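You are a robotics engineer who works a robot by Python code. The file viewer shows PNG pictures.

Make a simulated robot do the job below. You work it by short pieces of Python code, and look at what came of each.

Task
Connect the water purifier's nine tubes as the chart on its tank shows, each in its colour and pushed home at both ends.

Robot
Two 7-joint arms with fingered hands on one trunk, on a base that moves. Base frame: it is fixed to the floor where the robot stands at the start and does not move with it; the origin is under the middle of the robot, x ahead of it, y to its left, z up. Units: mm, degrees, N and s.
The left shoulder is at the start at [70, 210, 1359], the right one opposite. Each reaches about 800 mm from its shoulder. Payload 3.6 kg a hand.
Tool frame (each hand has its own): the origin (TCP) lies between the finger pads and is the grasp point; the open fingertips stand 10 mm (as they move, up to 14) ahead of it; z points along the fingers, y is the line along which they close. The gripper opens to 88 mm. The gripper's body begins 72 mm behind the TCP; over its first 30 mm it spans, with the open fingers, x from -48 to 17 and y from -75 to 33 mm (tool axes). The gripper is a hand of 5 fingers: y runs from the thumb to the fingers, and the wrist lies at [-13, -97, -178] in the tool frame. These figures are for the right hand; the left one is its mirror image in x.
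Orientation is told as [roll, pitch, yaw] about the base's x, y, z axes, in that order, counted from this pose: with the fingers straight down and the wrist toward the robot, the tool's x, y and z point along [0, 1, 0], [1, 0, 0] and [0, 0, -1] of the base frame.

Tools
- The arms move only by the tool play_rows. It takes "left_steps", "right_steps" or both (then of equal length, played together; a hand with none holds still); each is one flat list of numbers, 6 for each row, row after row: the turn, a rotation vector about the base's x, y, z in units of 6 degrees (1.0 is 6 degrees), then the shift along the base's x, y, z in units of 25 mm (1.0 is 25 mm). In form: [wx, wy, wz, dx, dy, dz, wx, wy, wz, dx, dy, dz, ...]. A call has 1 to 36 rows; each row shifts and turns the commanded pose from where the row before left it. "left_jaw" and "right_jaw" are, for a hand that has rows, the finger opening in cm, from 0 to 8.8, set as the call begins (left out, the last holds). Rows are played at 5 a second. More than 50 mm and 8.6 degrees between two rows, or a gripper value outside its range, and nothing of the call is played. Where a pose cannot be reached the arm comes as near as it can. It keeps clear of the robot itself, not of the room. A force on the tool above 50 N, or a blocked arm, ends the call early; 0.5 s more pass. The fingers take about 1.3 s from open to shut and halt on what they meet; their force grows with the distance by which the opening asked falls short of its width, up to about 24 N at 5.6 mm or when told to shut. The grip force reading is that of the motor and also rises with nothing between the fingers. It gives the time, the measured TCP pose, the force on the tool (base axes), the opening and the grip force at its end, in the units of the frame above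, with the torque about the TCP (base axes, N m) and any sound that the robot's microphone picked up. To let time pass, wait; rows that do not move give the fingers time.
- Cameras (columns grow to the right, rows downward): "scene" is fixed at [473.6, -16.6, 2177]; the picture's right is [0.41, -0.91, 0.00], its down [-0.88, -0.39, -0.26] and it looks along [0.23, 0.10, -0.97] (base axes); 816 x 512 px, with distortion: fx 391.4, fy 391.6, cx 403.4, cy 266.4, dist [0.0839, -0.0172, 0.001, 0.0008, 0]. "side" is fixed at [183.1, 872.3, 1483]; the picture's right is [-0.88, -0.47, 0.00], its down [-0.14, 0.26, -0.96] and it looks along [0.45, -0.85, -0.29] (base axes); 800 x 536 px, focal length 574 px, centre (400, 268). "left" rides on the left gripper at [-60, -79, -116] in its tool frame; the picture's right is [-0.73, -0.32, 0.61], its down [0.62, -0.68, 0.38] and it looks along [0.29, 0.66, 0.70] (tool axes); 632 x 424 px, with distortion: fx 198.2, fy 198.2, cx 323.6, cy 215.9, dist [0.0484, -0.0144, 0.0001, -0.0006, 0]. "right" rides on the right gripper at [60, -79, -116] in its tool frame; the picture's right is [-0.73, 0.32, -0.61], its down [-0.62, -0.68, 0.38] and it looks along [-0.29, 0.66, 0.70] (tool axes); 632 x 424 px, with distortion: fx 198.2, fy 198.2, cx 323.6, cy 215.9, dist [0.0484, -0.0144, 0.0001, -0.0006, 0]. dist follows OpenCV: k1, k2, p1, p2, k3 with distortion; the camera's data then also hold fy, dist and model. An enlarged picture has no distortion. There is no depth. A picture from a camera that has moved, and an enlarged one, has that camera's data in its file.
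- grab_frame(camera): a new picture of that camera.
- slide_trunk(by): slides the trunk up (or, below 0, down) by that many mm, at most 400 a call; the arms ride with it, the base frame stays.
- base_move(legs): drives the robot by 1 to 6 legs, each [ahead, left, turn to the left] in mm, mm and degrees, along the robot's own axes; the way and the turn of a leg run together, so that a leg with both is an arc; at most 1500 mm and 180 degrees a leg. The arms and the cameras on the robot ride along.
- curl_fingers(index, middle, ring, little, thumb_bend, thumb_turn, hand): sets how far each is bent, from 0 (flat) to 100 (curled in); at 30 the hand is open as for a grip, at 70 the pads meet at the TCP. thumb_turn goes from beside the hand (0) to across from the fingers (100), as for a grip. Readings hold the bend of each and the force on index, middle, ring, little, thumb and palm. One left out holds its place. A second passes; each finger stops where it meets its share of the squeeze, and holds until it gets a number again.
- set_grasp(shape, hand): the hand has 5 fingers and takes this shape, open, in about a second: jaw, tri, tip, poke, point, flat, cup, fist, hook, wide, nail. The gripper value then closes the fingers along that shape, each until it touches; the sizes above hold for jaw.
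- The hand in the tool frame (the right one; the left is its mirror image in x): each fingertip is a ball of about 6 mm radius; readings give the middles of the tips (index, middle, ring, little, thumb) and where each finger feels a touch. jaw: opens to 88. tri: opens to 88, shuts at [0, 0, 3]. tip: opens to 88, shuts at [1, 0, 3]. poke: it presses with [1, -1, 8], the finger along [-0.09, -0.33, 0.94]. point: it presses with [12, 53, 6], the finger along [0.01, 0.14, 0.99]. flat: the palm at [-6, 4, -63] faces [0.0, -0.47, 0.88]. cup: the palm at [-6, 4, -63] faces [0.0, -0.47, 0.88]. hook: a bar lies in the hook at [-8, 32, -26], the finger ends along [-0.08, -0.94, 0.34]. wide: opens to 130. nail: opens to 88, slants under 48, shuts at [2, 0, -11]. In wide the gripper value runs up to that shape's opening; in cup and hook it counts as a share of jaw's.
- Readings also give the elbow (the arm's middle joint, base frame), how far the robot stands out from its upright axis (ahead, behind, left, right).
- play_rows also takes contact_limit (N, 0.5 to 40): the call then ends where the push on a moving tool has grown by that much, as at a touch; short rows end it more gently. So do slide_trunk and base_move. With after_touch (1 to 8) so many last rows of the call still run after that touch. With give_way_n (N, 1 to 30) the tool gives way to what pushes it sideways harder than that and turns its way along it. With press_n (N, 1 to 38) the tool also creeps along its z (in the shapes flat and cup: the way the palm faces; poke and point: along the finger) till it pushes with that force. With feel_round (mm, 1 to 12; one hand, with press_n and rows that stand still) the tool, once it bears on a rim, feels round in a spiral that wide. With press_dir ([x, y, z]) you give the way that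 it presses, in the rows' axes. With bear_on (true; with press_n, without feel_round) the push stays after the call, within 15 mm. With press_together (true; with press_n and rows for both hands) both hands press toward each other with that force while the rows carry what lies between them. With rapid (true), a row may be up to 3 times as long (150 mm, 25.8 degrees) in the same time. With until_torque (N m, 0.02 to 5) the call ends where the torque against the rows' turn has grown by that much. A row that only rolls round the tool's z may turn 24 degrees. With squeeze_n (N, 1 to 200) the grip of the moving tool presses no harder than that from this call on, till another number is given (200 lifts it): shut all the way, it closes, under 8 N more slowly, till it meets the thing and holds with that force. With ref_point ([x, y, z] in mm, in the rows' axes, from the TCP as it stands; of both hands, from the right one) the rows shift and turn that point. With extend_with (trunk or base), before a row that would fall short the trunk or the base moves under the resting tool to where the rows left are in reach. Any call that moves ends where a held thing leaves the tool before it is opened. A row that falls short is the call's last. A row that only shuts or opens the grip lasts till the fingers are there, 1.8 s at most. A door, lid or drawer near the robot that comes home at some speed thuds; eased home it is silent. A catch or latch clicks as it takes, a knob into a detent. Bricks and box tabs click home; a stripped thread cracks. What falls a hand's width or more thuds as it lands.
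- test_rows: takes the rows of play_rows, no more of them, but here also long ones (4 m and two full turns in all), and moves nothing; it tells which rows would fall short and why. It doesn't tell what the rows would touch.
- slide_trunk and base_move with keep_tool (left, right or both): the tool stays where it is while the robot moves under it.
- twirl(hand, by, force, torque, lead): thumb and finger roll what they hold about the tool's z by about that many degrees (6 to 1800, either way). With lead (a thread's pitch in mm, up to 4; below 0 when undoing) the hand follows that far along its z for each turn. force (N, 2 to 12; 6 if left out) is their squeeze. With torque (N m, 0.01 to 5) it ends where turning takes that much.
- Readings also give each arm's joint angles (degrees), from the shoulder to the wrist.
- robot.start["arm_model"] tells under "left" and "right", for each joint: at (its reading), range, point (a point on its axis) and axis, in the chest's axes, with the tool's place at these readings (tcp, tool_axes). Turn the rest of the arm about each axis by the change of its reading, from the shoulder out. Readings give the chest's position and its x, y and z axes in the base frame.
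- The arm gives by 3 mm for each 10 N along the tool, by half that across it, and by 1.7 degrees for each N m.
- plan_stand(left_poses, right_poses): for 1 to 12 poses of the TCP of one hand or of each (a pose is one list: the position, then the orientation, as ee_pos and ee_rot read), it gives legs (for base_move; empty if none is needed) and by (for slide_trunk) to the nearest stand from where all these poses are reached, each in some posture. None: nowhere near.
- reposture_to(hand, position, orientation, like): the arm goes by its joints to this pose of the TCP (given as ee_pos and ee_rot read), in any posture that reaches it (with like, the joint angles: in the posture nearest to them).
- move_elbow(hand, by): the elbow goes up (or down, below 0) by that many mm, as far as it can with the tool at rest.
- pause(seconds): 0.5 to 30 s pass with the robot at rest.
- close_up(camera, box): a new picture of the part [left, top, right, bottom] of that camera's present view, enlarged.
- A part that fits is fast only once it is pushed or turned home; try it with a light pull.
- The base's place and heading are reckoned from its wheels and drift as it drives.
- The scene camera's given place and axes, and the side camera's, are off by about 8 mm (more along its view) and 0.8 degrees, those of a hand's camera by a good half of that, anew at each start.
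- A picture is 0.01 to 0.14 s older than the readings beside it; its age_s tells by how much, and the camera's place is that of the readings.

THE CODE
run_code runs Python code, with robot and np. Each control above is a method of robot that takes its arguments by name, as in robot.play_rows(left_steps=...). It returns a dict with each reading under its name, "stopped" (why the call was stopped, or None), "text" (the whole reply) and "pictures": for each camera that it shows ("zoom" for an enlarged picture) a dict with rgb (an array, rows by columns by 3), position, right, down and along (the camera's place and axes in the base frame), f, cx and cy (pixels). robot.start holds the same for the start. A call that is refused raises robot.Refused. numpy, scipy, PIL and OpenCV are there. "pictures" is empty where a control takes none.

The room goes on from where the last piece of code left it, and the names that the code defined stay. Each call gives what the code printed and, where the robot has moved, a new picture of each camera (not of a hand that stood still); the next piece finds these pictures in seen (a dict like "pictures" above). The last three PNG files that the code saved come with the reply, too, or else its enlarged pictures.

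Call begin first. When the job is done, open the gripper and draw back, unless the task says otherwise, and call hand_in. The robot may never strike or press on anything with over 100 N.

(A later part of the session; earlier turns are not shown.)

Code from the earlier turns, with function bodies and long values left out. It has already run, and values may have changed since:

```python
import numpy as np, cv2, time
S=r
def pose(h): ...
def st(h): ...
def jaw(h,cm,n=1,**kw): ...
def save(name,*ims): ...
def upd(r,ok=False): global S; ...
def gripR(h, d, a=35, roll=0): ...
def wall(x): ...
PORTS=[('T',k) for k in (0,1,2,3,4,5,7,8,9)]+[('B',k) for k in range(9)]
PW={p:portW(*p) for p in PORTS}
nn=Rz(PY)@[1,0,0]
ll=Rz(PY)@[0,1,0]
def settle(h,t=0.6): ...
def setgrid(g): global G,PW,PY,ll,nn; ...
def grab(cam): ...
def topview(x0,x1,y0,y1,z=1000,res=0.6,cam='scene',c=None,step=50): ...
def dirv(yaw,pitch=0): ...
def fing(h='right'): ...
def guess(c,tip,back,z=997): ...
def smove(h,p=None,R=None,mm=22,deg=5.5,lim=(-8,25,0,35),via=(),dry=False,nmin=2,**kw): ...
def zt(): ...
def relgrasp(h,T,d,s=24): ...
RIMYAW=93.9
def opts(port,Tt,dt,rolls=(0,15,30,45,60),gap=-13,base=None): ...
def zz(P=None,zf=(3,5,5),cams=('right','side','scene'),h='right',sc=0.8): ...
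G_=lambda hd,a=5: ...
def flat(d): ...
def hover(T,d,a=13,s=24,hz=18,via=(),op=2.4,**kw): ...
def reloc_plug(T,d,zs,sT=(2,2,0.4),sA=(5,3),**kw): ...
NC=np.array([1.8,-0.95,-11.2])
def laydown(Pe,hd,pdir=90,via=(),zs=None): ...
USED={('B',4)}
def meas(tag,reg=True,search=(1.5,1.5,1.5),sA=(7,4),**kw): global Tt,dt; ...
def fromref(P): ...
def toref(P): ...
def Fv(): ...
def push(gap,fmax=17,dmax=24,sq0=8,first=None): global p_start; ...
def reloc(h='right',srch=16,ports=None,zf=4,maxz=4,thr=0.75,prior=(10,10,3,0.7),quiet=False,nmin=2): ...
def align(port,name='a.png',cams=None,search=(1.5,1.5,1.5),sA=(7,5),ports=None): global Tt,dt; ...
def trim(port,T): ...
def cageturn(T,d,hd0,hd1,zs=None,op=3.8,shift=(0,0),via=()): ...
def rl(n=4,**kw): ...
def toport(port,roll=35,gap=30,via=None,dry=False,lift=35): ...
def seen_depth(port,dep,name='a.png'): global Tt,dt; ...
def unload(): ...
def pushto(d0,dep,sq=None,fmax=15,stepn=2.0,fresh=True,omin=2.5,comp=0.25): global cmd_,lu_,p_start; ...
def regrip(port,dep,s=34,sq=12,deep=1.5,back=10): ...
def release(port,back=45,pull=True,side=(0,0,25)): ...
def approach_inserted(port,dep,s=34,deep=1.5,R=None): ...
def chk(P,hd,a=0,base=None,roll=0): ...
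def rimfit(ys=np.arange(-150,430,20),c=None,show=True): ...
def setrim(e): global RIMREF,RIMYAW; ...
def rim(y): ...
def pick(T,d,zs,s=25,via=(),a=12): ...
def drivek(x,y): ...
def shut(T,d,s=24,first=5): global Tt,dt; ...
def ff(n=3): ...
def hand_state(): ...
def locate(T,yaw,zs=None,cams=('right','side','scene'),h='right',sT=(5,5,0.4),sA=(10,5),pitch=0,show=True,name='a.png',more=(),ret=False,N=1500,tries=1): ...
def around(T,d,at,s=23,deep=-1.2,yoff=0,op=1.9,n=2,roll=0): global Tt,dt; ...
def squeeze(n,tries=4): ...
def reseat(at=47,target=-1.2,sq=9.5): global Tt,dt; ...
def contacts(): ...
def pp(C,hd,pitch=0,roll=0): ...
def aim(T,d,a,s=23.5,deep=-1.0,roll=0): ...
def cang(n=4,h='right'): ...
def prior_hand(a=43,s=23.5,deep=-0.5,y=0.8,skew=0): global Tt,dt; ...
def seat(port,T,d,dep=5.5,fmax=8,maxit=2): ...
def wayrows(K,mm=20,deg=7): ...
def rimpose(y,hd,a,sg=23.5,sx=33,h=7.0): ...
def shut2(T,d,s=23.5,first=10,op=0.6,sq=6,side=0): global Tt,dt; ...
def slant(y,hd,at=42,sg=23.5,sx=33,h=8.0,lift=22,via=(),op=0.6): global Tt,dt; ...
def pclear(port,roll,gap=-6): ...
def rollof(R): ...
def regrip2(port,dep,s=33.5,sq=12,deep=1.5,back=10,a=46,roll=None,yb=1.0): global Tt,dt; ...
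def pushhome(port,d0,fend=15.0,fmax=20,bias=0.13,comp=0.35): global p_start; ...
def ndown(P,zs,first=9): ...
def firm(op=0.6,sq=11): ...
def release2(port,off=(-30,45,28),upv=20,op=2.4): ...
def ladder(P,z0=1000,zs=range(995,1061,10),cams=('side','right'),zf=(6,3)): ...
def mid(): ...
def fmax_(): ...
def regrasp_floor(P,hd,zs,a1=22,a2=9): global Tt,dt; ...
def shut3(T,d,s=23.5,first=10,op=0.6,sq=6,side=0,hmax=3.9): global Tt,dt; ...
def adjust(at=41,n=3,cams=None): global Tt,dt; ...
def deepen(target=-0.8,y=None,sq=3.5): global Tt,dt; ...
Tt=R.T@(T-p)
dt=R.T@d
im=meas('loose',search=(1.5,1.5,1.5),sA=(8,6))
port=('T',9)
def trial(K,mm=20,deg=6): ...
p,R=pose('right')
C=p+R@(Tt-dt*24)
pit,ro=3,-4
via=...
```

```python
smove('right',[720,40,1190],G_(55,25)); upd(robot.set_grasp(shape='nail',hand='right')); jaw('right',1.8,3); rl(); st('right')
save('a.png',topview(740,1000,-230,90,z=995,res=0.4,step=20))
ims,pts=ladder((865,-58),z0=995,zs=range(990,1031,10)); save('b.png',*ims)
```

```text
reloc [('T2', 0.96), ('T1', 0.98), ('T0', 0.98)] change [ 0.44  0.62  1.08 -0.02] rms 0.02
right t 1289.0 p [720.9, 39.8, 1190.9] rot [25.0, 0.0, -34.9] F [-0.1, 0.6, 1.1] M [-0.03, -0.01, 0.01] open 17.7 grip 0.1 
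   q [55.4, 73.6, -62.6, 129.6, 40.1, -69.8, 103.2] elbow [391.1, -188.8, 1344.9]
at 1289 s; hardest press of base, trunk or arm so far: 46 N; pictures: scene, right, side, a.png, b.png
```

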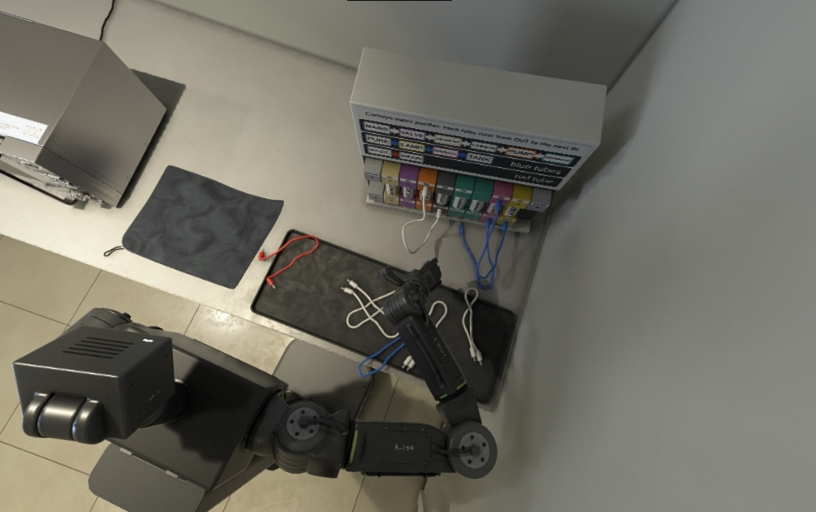

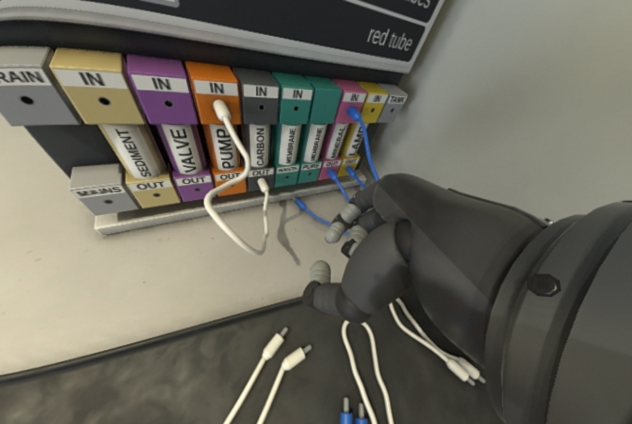

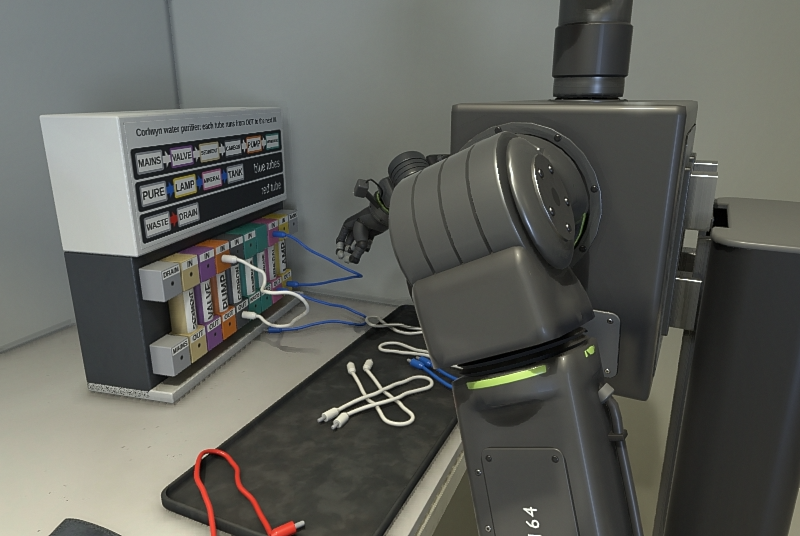

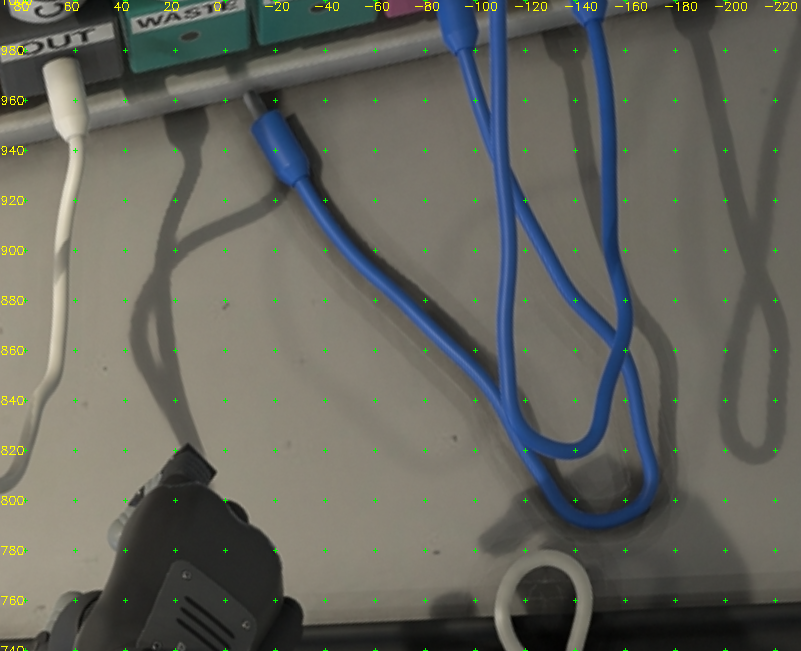

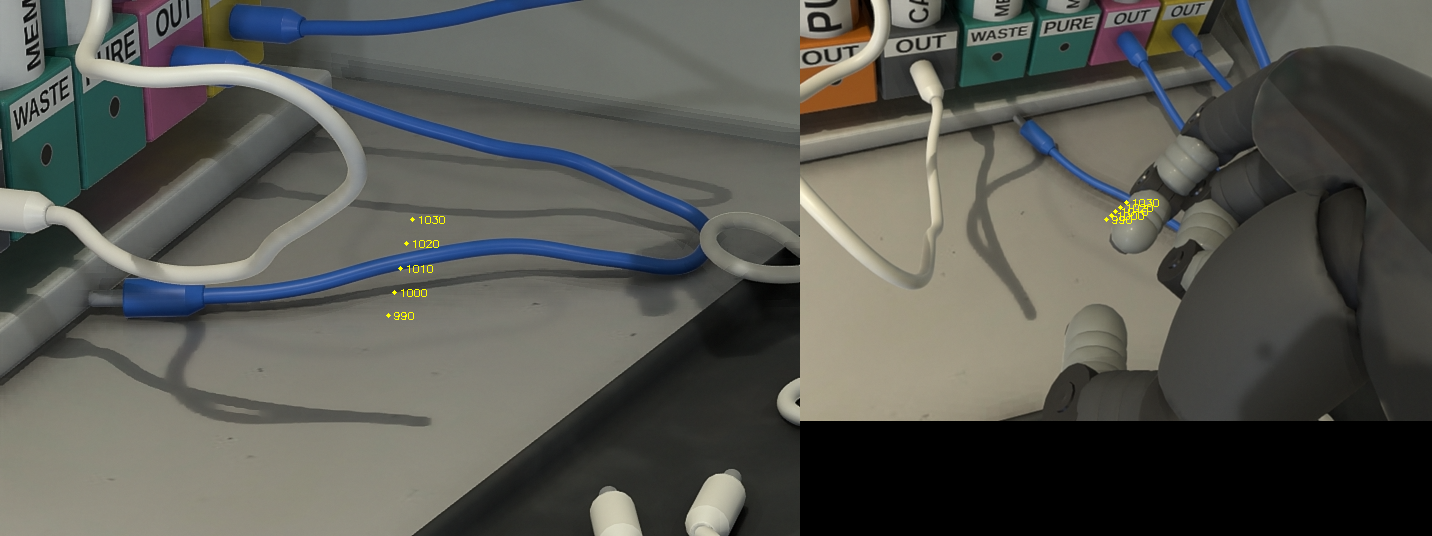

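```python
R=gripR('right',dirv(47),6,-8); P=np.array([888,-58.5,zt()+7]); p=P-R@NC
via=[([800,-20,1110],gripR('right',dirv(45),12,-4)),(p+[-25,12,50],R)]
smove('right',p+[0,0,22],R,via=via,dry=True)
smove('right',p+[0,0,22],R,via=via,jaw=2.2,mm=18); st('right')
save('a.png',*zz(P,zf=(3,6),cams=('right','side'),sc=1))
```

```text
rows 15 clear [19.94 83.1  55.61 55.71] margin 5 [ 56.56  38.3  -73.6   60.91  22.67 -55.3   87.48] [ 513.03  -75.86 1261.97] every row is in reach
right t 1292.9 p [889.0, -58.5, 1005.6] rot [6.0, -8.0, -42.9] F [0.2, 0.8, 0.0] M [0.02, -0.02, 0.03] open 21.7 grip 0.1 
   q [56.7, 39.0, -74.8, 62.0, 22.9, -55.2, 88.5] elbow [514.6, -77.6, 1263.5]
at 1293 s; hardest press of base, trunk or arm so far: 46 N; pictures: scene, right, side, a.png
```

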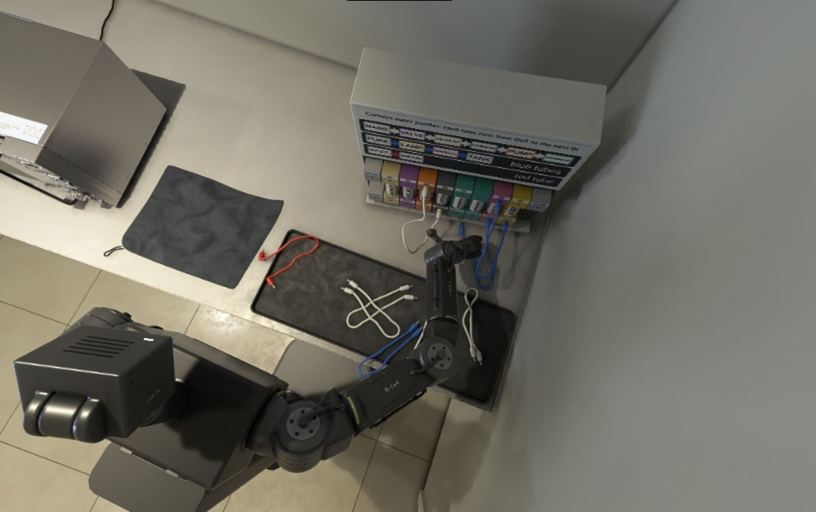

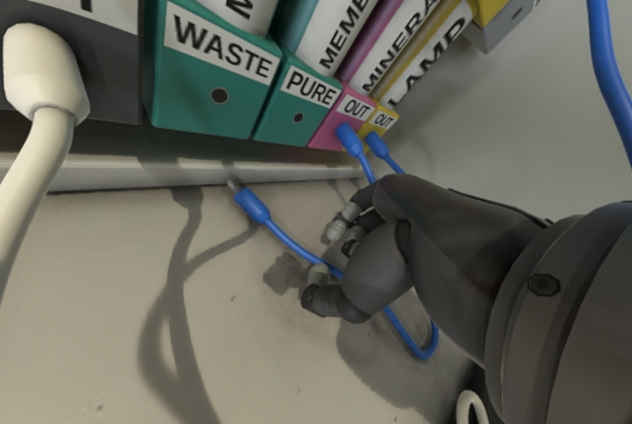

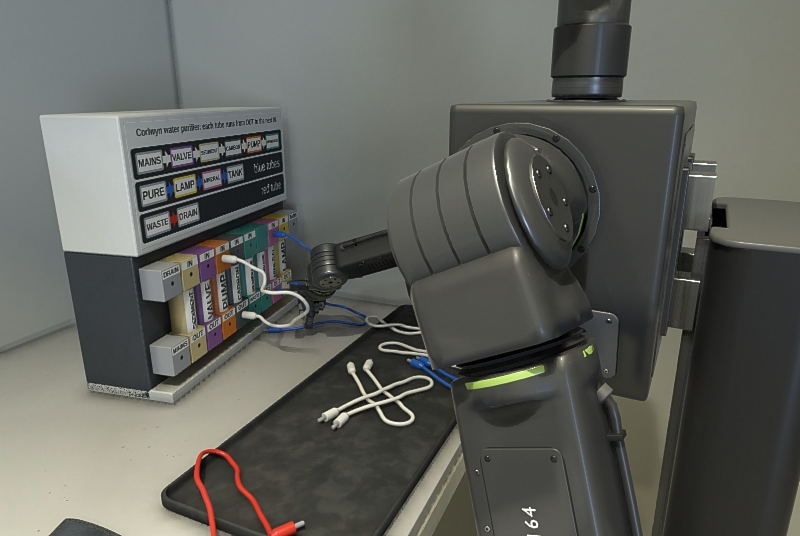

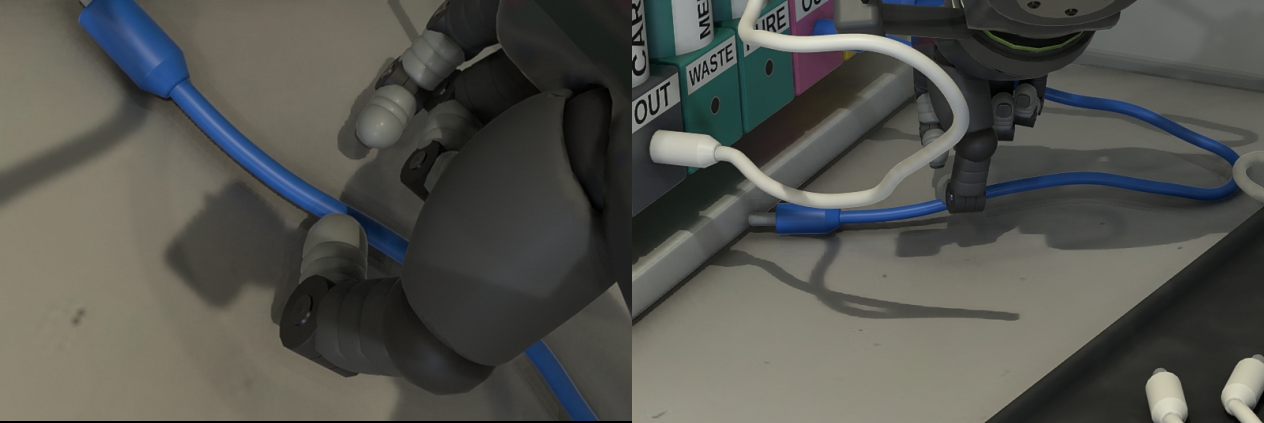

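```python
ndown((888,-58.5),zt(),first=13)
def NP(P,hd,a=0,ro=0): R=gripR('right',dirv(hd),a,ro); return np.array(P,float)-R@NC,R
p,R=pose('right')
via=[(p+[-4,3,12],R),NP([845,-28,1030],64,4,-5),NP([790,-18,1062],88)]
smove('right',*NP([725,-35,1075],116),via=via,mm=14); fing(); st('right')
save('a.png',*zz([740,-60,1040],zf=(1.3,4,4),sc=1)); chk([660,-85,1064],140,0)
```

```text
>> stopped in row 8 (right hand): the force on the tool changed by as much as was asked; the commanded pose now lies on the row's line, as far along as the tool got
  tips [[2.9, 5.0, -10.1], [-7.2, -2.2, -48.1], [2.2, -10.0, -11.3]] touch [[-1.8, -11.6, -4.3]] f [0.0, 0.0, 0.1, 0.0, 2.7, 0.0] open 1.5 grip 5.0 t 1298.3
  tips [[2.9, 5.0, -10.1], [-6.6, -1.1, -44.6], [2.2, -10.0, -11.3]] touch [] f [0.1, 0.0, 0.1, 0.1, 0.1, 0.0] open 1.3 grip 3.4 t 1302.1
right t 1302.1 p [727.8, -36.8, 1064.1] rot [-0.1, 0.0, 26.1] F [0.1, -0.1, -0.7] M [-0.02, -0.01, -0.04] open 1.3 grip 3.4 
   q [60.8, 74.1, -83.9, 100.9, 75.4, -33.1, 3.2] elbow [395.1, -192.8, 1346.7]
[660, -85, 1064] 140 None [([1, 73, -15, 98, 99, -52, -50], [323, -198, 1304], 29), ([1, 73, -15, 98, -81, 52, 130], [323, -198, 1304], 29)]
at 1302 s; hardest press of base, trunk or arm so far: 46 N; pictures: scene, right, side, a.png
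```

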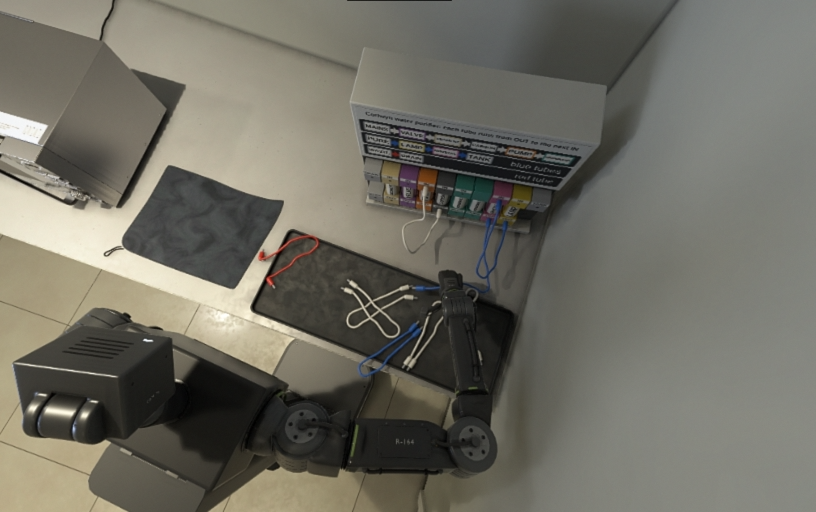

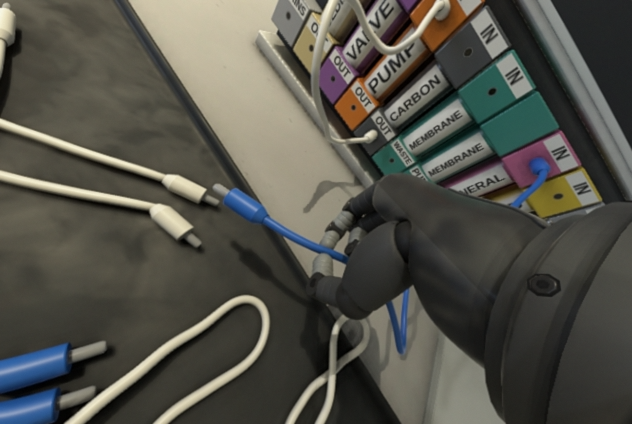

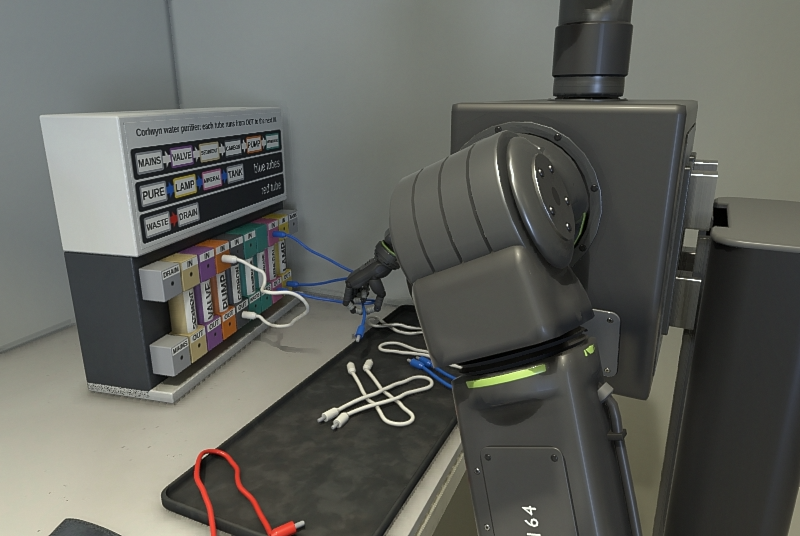

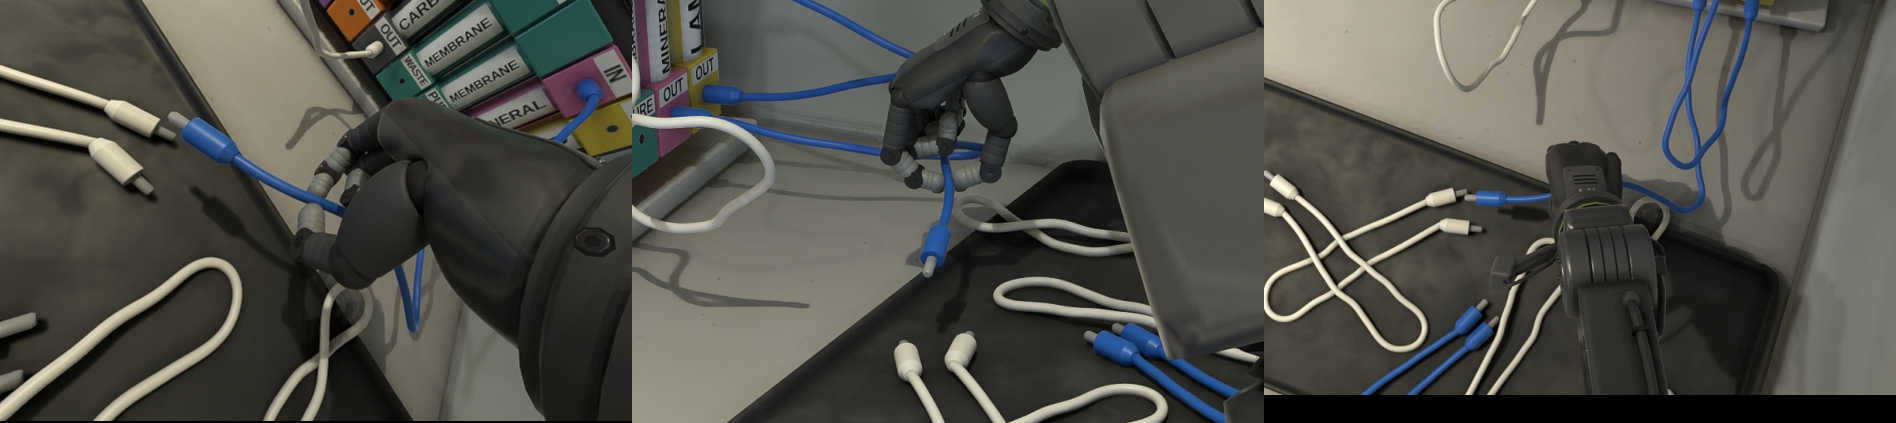

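```python
smove('right',*NP([783,-42,zt()+8.5],90),via=[NP([765,-38,1060],98),NP([783,-42,1025],90)],mm=12); settle('right',0.5)
im=zz([785,10,1000],zf=(2.5,6),cams=('right','side'),sc=1)
jaw('right',1.5,2); jaw('right',2.6,3); p,R=pose('right'); smove('right',p+[-8,15,60],R,via=[(p+[0,0,25],R)],mm=12)
upd(robot.set_grasp(shape='tri',hand='right')); jaw('right',2.0,3,squeeze_n=6); smove('right',[775,10,1055],G_(85,10)); rl()
save('a.png',*im); save('b.png',*zz([790,10,1000],zf=(2.5,6),cams=('right','side'),sc=1))
```

```text
off target by 3.8 mm 0.9 deg [-3.1 -1.3  1.7]
reloc [('B3', 0.98), ('B2', 0.96), ('B1', 0.98), ('B5', 0.96)] change [ 0.15 -0.94 -0.95 -0.03] rms 0.03
at 1320 s; hardest press of base, trunk or arm so far: 46 N; pictures: scene, right, side, a.png, b.png
```

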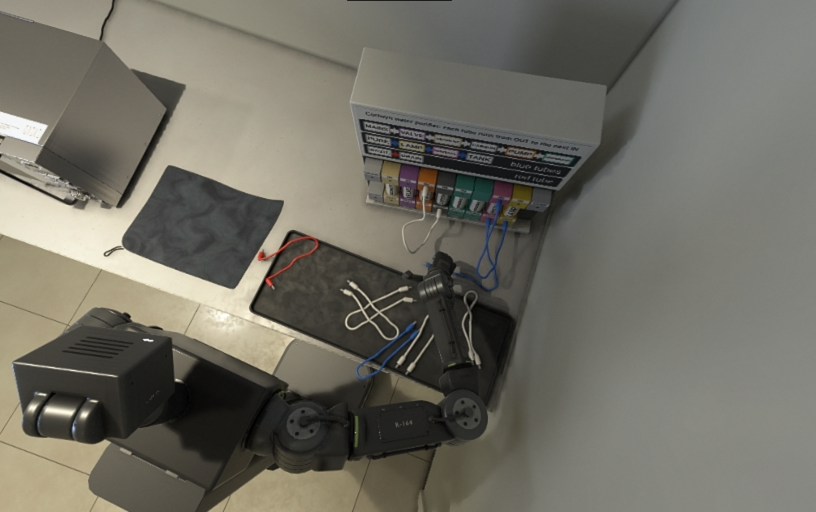

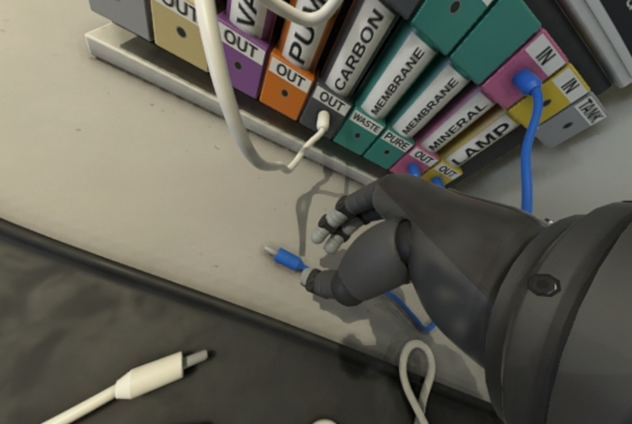

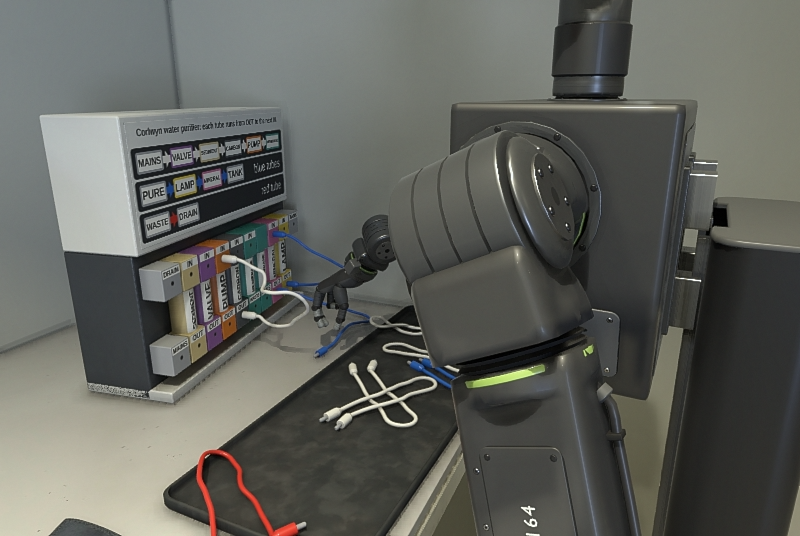

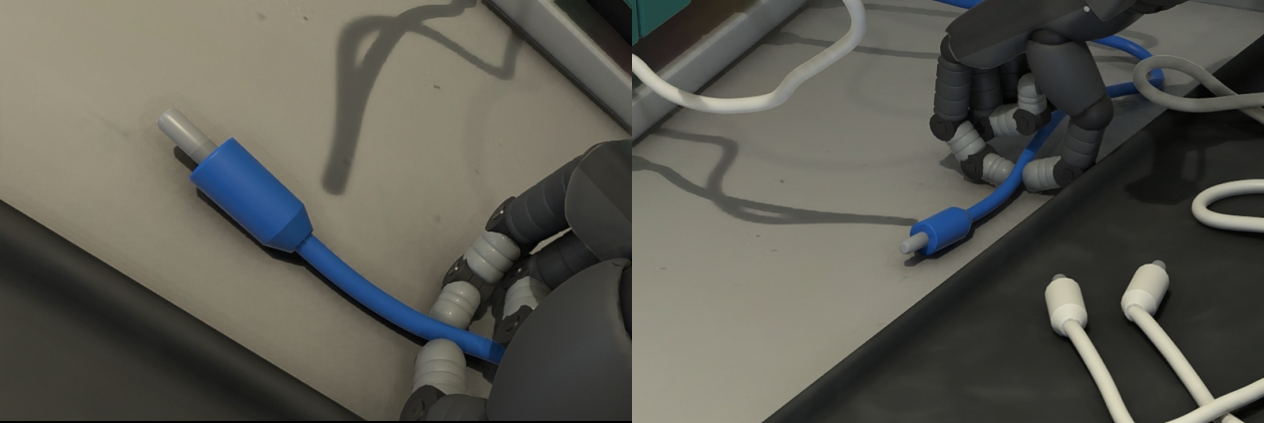

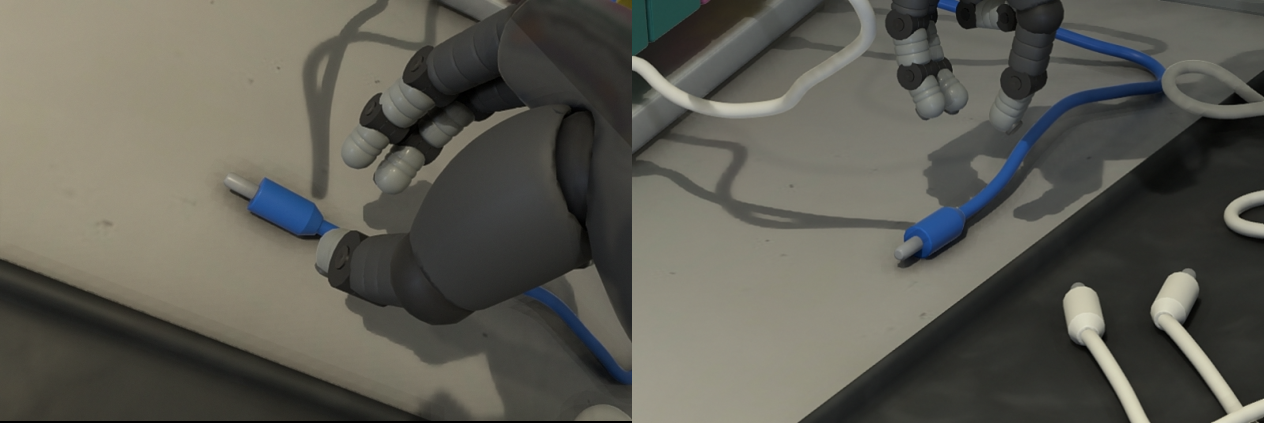

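```python
r0=[rim(y) for y in (400,0,-200)]; e=rimfit(); setrim(e); print([rim(y)-q for y,q in zip((400,0,-200),r0)],RIMYAW)
g=grab('right'); t,yw=guess(g,(265,248),(303,267),z=zt()+7); print(t,yw)
T,d=locate(t,yw,None,pitch=-2,sT=(3,3,1.5),sA=(8,4),N=5000,name='b.png')
hover(T,d,a=11,s=23.5,hz=17,op=2.0); rl(); T,d=reloc_plug(T,d,None,sT=(2,2,1.2),sA=(4,3),name='b.png'); print(relgrasp('right',T,d,23.5),zt()); st('right')
```

```text
outer edge [727.17   0.03] inliers 37 58
(np.float64(721.8739843217647), np.float64(0.029037506360685625))
[array([-2.85, -0.  ,  0.  ]), array([-9.94, -0.  ,  0.  ]), array([-13.48,  -0.  ,   0.  ])] 91.67303210893967
[788.87  45.51 995.69] 89.55154958949237
fit T [789.27  45.74 996.05] d [0.02 1.   0.01] yaw 88.8 pitch 0.6 ['right 67/73/77', 'side 65/67/69', 'scene 27/34/77']
reloc [('B3', 0.98), ('B2', 0.96), ('B5', 0.95), ('B6', 0.95)] change [ 0.21 -1.03 -0.45  0.03] rms 0.04
fit T [789.6   44.76 995.68] d [0.02 1.   0.01] yaw 88.8 pitch 0.6 ['right 49/49/77', 'side 67/69/69', 'scene 15/17/77']
[-5.91  0.83 17.14] 988.2448730556799
right t 1321.4 p [787.5, 23.2, 1016.1] rot [11.3, -2.3, -1.3] F [-0.5, -0.3, -0.3] M [0.02, 0.01, 0.0] open 20.9 grip 0.0 
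   q [51.8, 58.5, -77.3, 92.1, 44.2, -34.8, 55.3] elbow [442.9, -149.8, 1291.2]
at 1321 s; hardest press of base, trunk or arm so far: 46 N; pictures: scene, right, side, b.png
```

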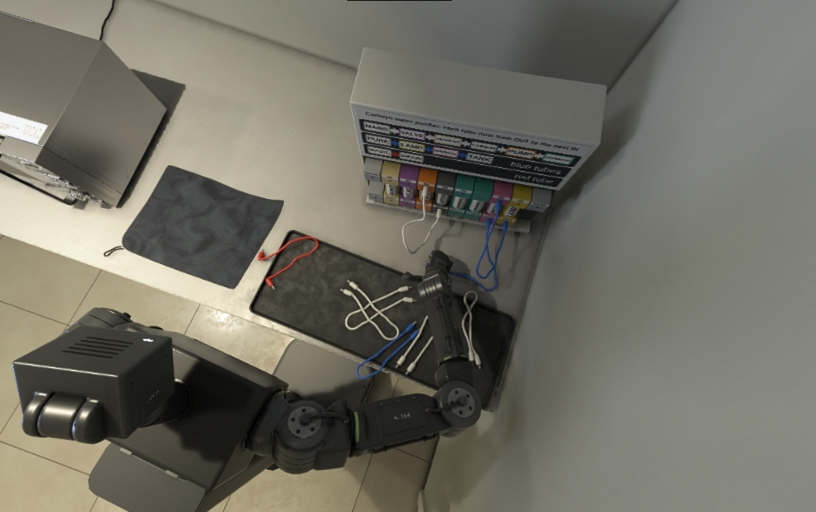

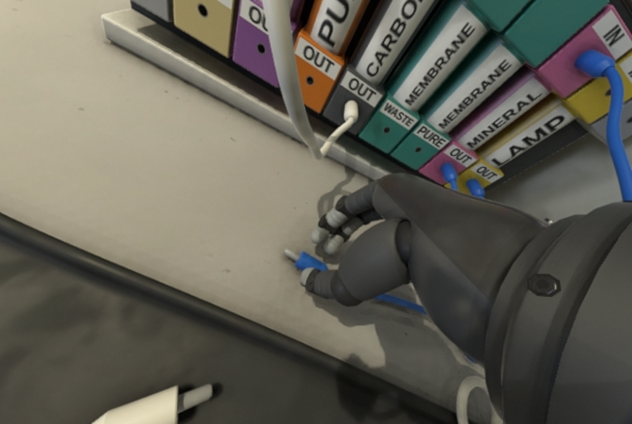

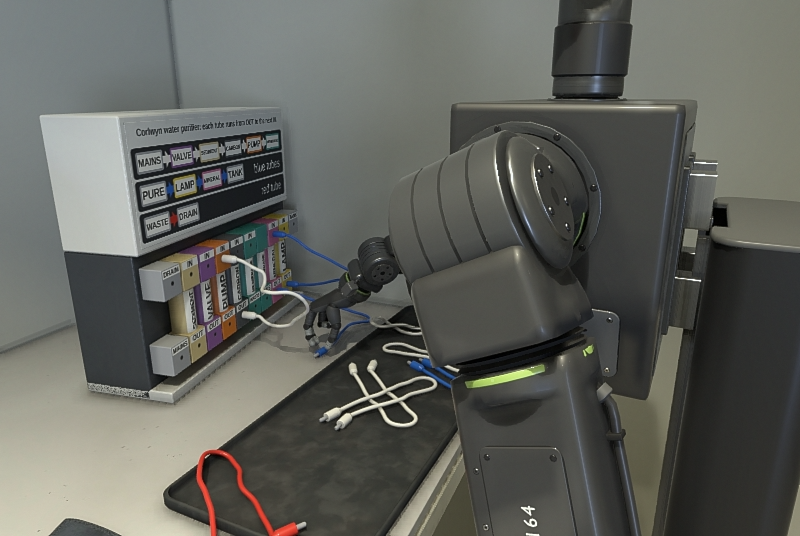

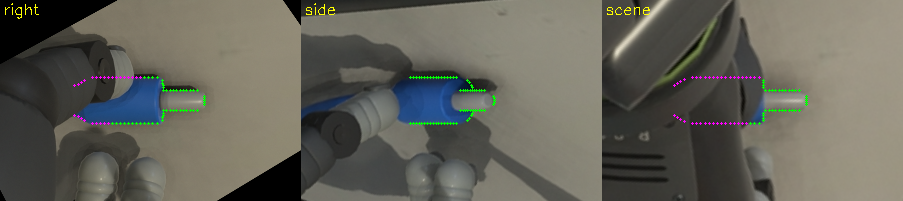

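```python
import inspect
from PIL import Image
for c in ['scene','side','right']:
    r=robot.grab_frame(camera=c); Image.fromarray(r['pictures'][c]['rgb']).save(c+'.png')
```

```text
at 1321 s; hardest press of base, trunk or arm so far: 46 N; pictures: scene.png, side.png, right.png
```

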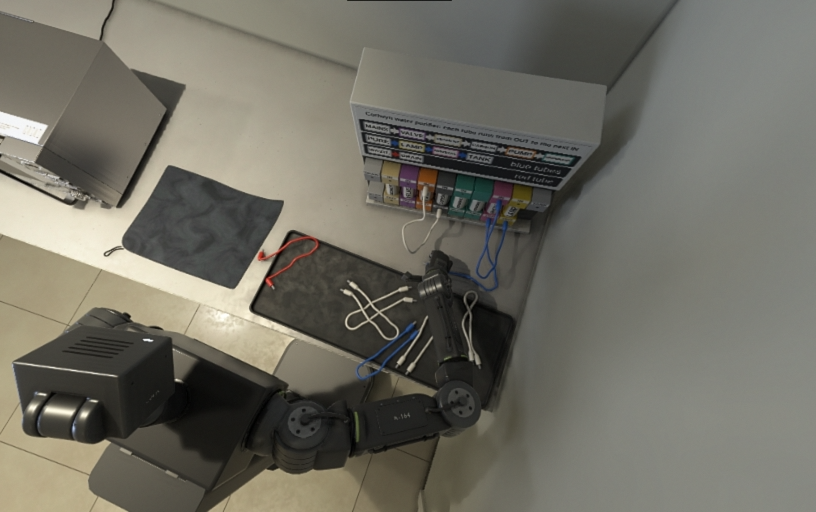

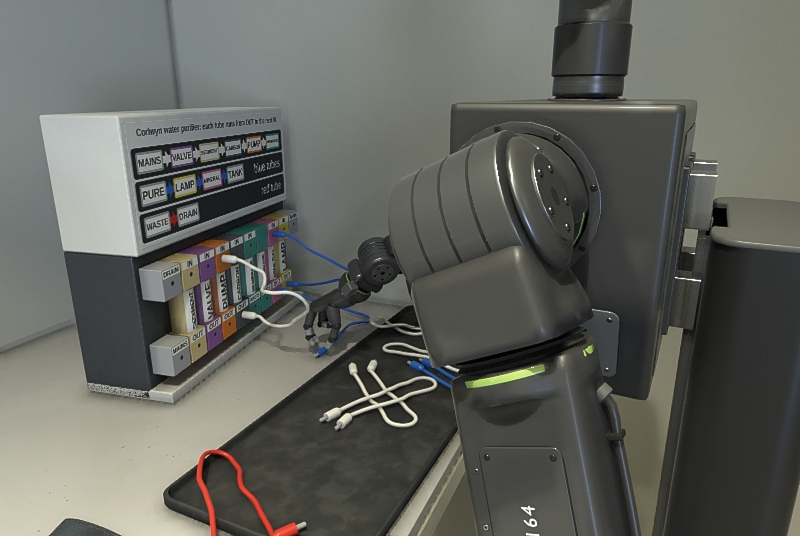

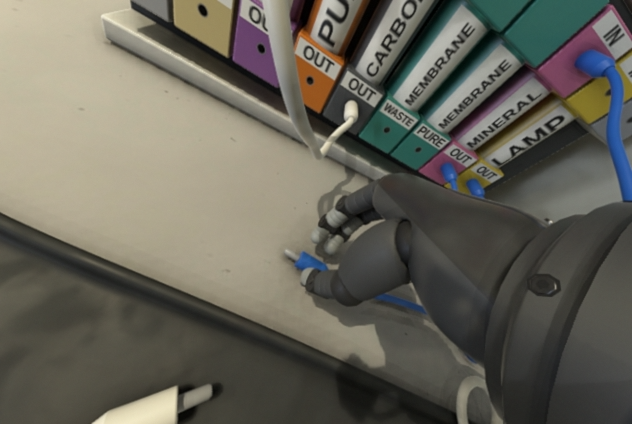

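```python
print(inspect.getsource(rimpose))
shut3(T,d,first=10)
slant(5,57,h=9.0)
im=adjust(n=2); save('a.png',im)
```

```text
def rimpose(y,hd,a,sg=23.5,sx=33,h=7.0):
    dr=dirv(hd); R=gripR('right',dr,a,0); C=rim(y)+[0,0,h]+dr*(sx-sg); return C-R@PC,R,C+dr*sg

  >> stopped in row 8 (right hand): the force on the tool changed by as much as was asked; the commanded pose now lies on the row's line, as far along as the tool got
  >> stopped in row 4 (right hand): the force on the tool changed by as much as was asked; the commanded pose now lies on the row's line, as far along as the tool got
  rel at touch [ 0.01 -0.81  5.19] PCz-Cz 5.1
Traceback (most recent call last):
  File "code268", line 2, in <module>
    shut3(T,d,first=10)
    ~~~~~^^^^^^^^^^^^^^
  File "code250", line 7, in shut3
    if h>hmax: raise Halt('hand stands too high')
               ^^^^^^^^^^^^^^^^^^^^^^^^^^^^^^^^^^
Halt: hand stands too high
at 1325 s; hardest press of base, trunk or arm so far: 46 N; pictures: scene, right, side
```

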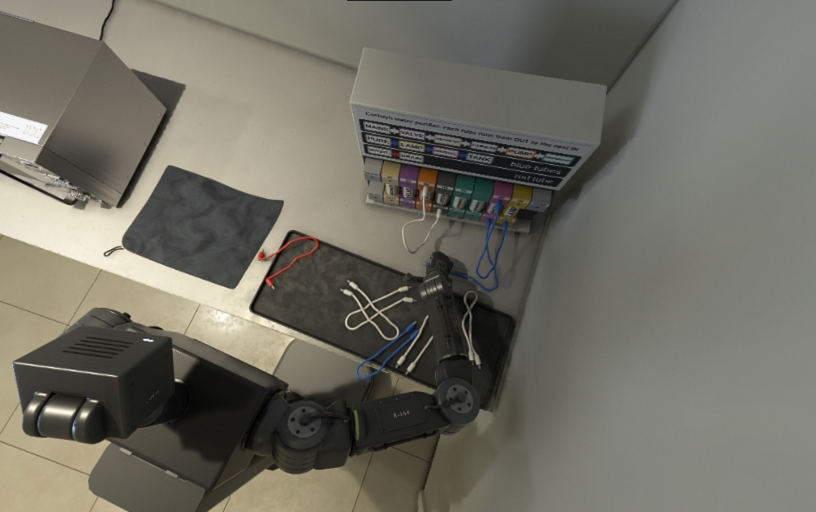

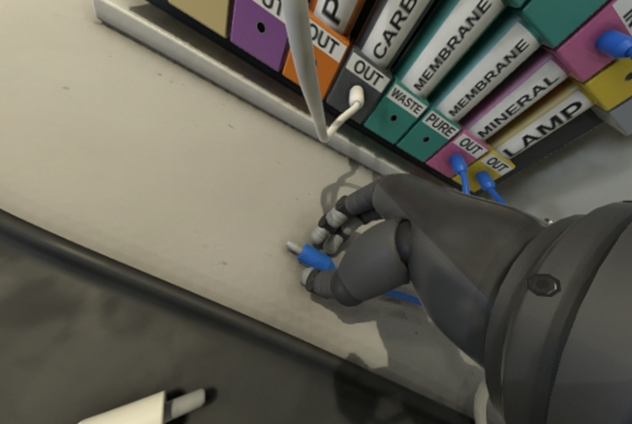

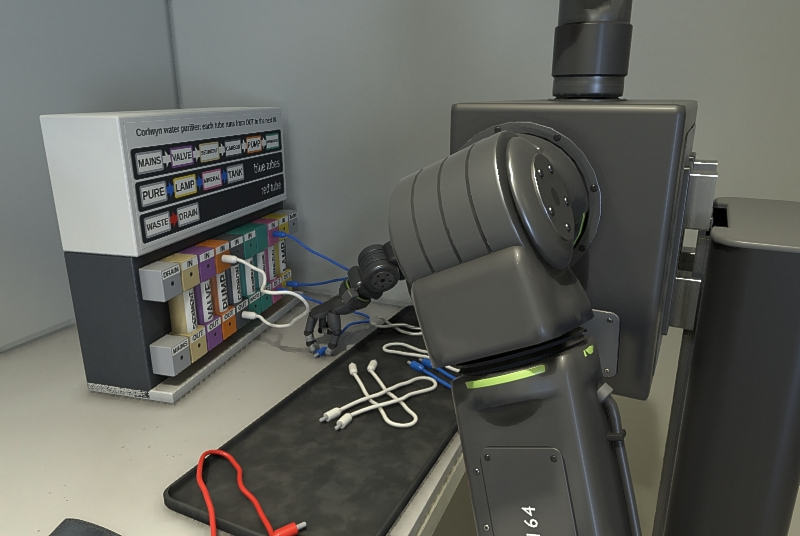

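```python
fing(); print(S['right_touch'], S['right_wrist_force']); p,R=pose('right')
print([np.round(p+R@np.array(t),1) for t in S['right_fingertips']], zt())
rl(); print(zt())
T,d=reloc_plug(T,d,zt(),name='b.png'); print(T,d,relgrasp('right',T,d,23.5))
save('a.png',*zz(T-d*24,zf=(4,6,6)))
```

```text
tips [[6.5, 16.0, 3.4], [-7.1, 15.7, 2.6], [-0.3, -16.6, 2.2]] touch [[-9.1, 14.8, 10.3]] f [0.0, 1.2, 0.0, 0.0, 0.1, 0.0] open 20.9 grip 0.0 t 1324.9
[None, [-9.1, 14.8, 10.3], None, None, None] [0.6, 0.0, 0.7]
[array([ 805.8,   26.3, 1001.8]), array([805.3,  12.9, 999.9]), array([ 781.6,  -10.2, 1043.7]), array([ 779.9,  -19.7, 1048.4]), array([ 773.1,   20.2, 1000.5])] 988.2448730556799
reloc [('B6', 0.96)] change [0.79 2.18 0.28 0.  ] rms 0.00
988.5295425837547
fit T [789.58  47.02 996.55] d [-0.01  1.    0.04] yaw 90.6 pitch 2.0 ['right 53/57/77', 'side 65/65/69', 'scene 21/25/77']
[789.58  47.02 996.55] [-0.01  1.    0.04] [ 2.3  -0.16  5.39]
at 1325 s; hardest press of base, trunk or arm so far: 46 N; pictures: b.png, a.png
```

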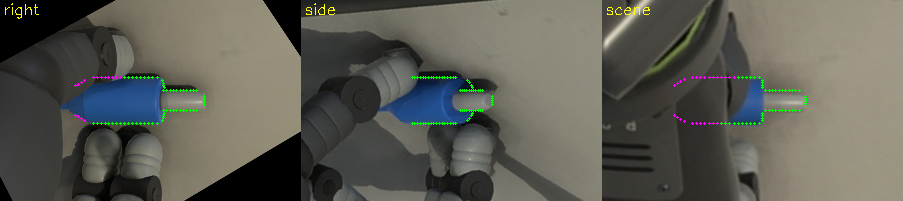

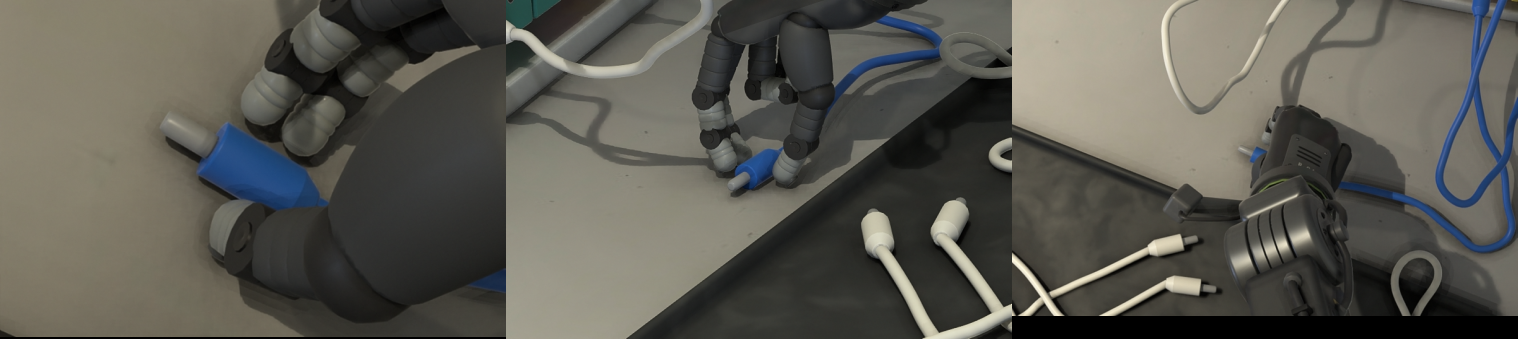

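```python
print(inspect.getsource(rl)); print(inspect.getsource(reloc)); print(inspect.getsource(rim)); print(G)
reloc(srch=8,ports=[q for q in PORTS if q not in USED]); print(G, zt(), rim(5))
```

```text
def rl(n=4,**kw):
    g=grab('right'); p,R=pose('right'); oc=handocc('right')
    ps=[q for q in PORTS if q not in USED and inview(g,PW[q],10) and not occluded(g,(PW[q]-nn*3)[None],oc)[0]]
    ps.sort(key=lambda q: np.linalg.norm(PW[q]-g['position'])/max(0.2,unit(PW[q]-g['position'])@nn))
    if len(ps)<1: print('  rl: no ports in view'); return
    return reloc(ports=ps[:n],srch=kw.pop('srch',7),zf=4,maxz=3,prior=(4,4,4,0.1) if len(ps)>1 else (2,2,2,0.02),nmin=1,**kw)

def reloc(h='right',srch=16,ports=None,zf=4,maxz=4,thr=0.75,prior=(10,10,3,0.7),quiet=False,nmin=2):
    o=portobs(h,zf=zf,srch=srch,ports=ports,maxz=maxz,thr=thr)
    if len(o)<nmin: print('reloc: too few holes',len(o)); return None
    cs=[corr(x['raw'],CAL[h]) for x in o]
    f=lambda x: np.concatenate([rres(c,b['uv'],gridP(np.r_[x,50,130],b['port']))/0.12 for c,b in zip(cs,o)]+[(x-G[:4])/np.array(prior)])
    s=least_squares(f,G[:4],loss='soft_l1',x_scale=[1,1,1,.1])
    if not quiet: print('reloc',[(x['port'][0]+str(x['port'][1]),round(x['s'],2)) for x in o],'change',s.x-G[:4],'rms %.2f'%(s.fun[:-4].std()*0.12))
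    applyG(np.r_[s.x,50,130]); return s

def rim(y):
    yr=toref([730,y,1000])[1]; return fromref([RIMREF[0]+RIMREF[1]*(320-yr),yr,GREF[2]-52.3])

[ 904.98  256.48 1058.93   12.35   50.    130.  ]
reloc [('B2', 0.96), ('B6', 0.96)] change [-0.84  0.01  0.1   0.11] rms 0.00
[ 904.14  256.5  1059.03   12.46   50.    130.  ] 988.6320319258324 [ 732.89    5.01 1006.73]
at 1325 s; hardest press of base, trunk or arm so far: 46 N; pictures: 3721_zoom.png, 3722_zoom.png
```

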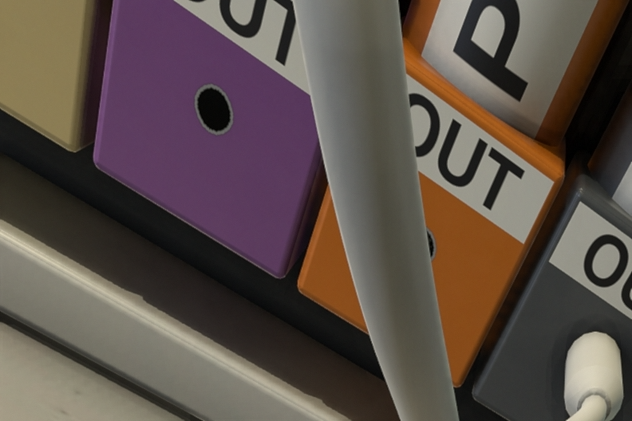

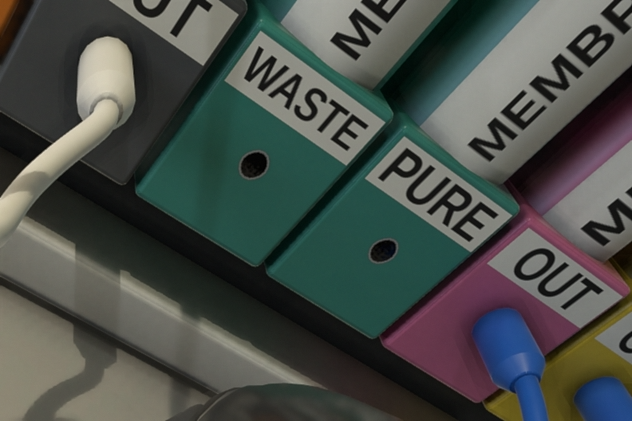

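```python
T=T+[0,0,1.0]; d=flat(d)
shut3(T,d,first=0.5,hmax=5.6)
slant(5,57,h=10.0)
im=adjust(n=2); save('a.png',im)
```

```text
>> stopped in row 3 (right hand): the force on the tool changed by as much as was asked; the commanded pose now lies on the row's line, as far along as the tool got
  rel at touch [0.92 0.63 1.03] PCz-Cz 0.8
  tips [[8.3, 9.9, 2.7], [-5.9, 8.8, 3.1], [0.6, -12.4, 1.9]] touch [[7.2, 5.8, 4.3], [-7.9, 6.9, 6.2], [0.0, -7.7, 3.2]] f [2.5, 6.8, 0.1, 0.1, 6.1, 0.0] open 9.7 grip 6.2 t 1328.2
  at rim I 2.1 M 4.2 T 5.4 o 9.4 t 1330.1 [-0.17  2.18  0.92]
  turned I 0.7 M 2.6 T 4.0 o 9.7 [0.1, -0.1, 2.6] [0.35 0.6  0.79]
  contact angles I 35 M -24 T 19 I 0.7 M 2.6 T 4.2 o 9.7 y [  7.8   9.8 -12.4]
reloc [('B3', 0.99), ('B2', 0.93), ('B1', 0.98)] change [ 0.6  -1.4  -0.24 -0.01] rms 0.04
slant t 1332.2 grip 4.6 [0.7, 2.6, 0.1, 0.0, 4.2, 0.0]
fit T [ 752.63   33.68 1013.  ] d [ 0.53  0.84 -0.02] yaw 57.7 pitch -1.4 ['right 10/18/73', 'side 39/49/77', 'scene 38/42/75']
  in hand: tip [15.43  0.89 22.58] a 43.3 skew -0.7 s 24.8 y 1.2 deep -3.8
  contact angles I 33 M -23 T 25 I 0.7 M 2.5 T 4.2 o 9.7 y [  7.8   9.8 -12.4]
  state [24.8 -3.9 43.3] plug [57.7 -1.3] centre-rim [ 6.67 -0.01  7.08]
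at 1333 s; hardest press of base, trunk or arm so far: 46 N; pictures: scene, right, side, a.png
```

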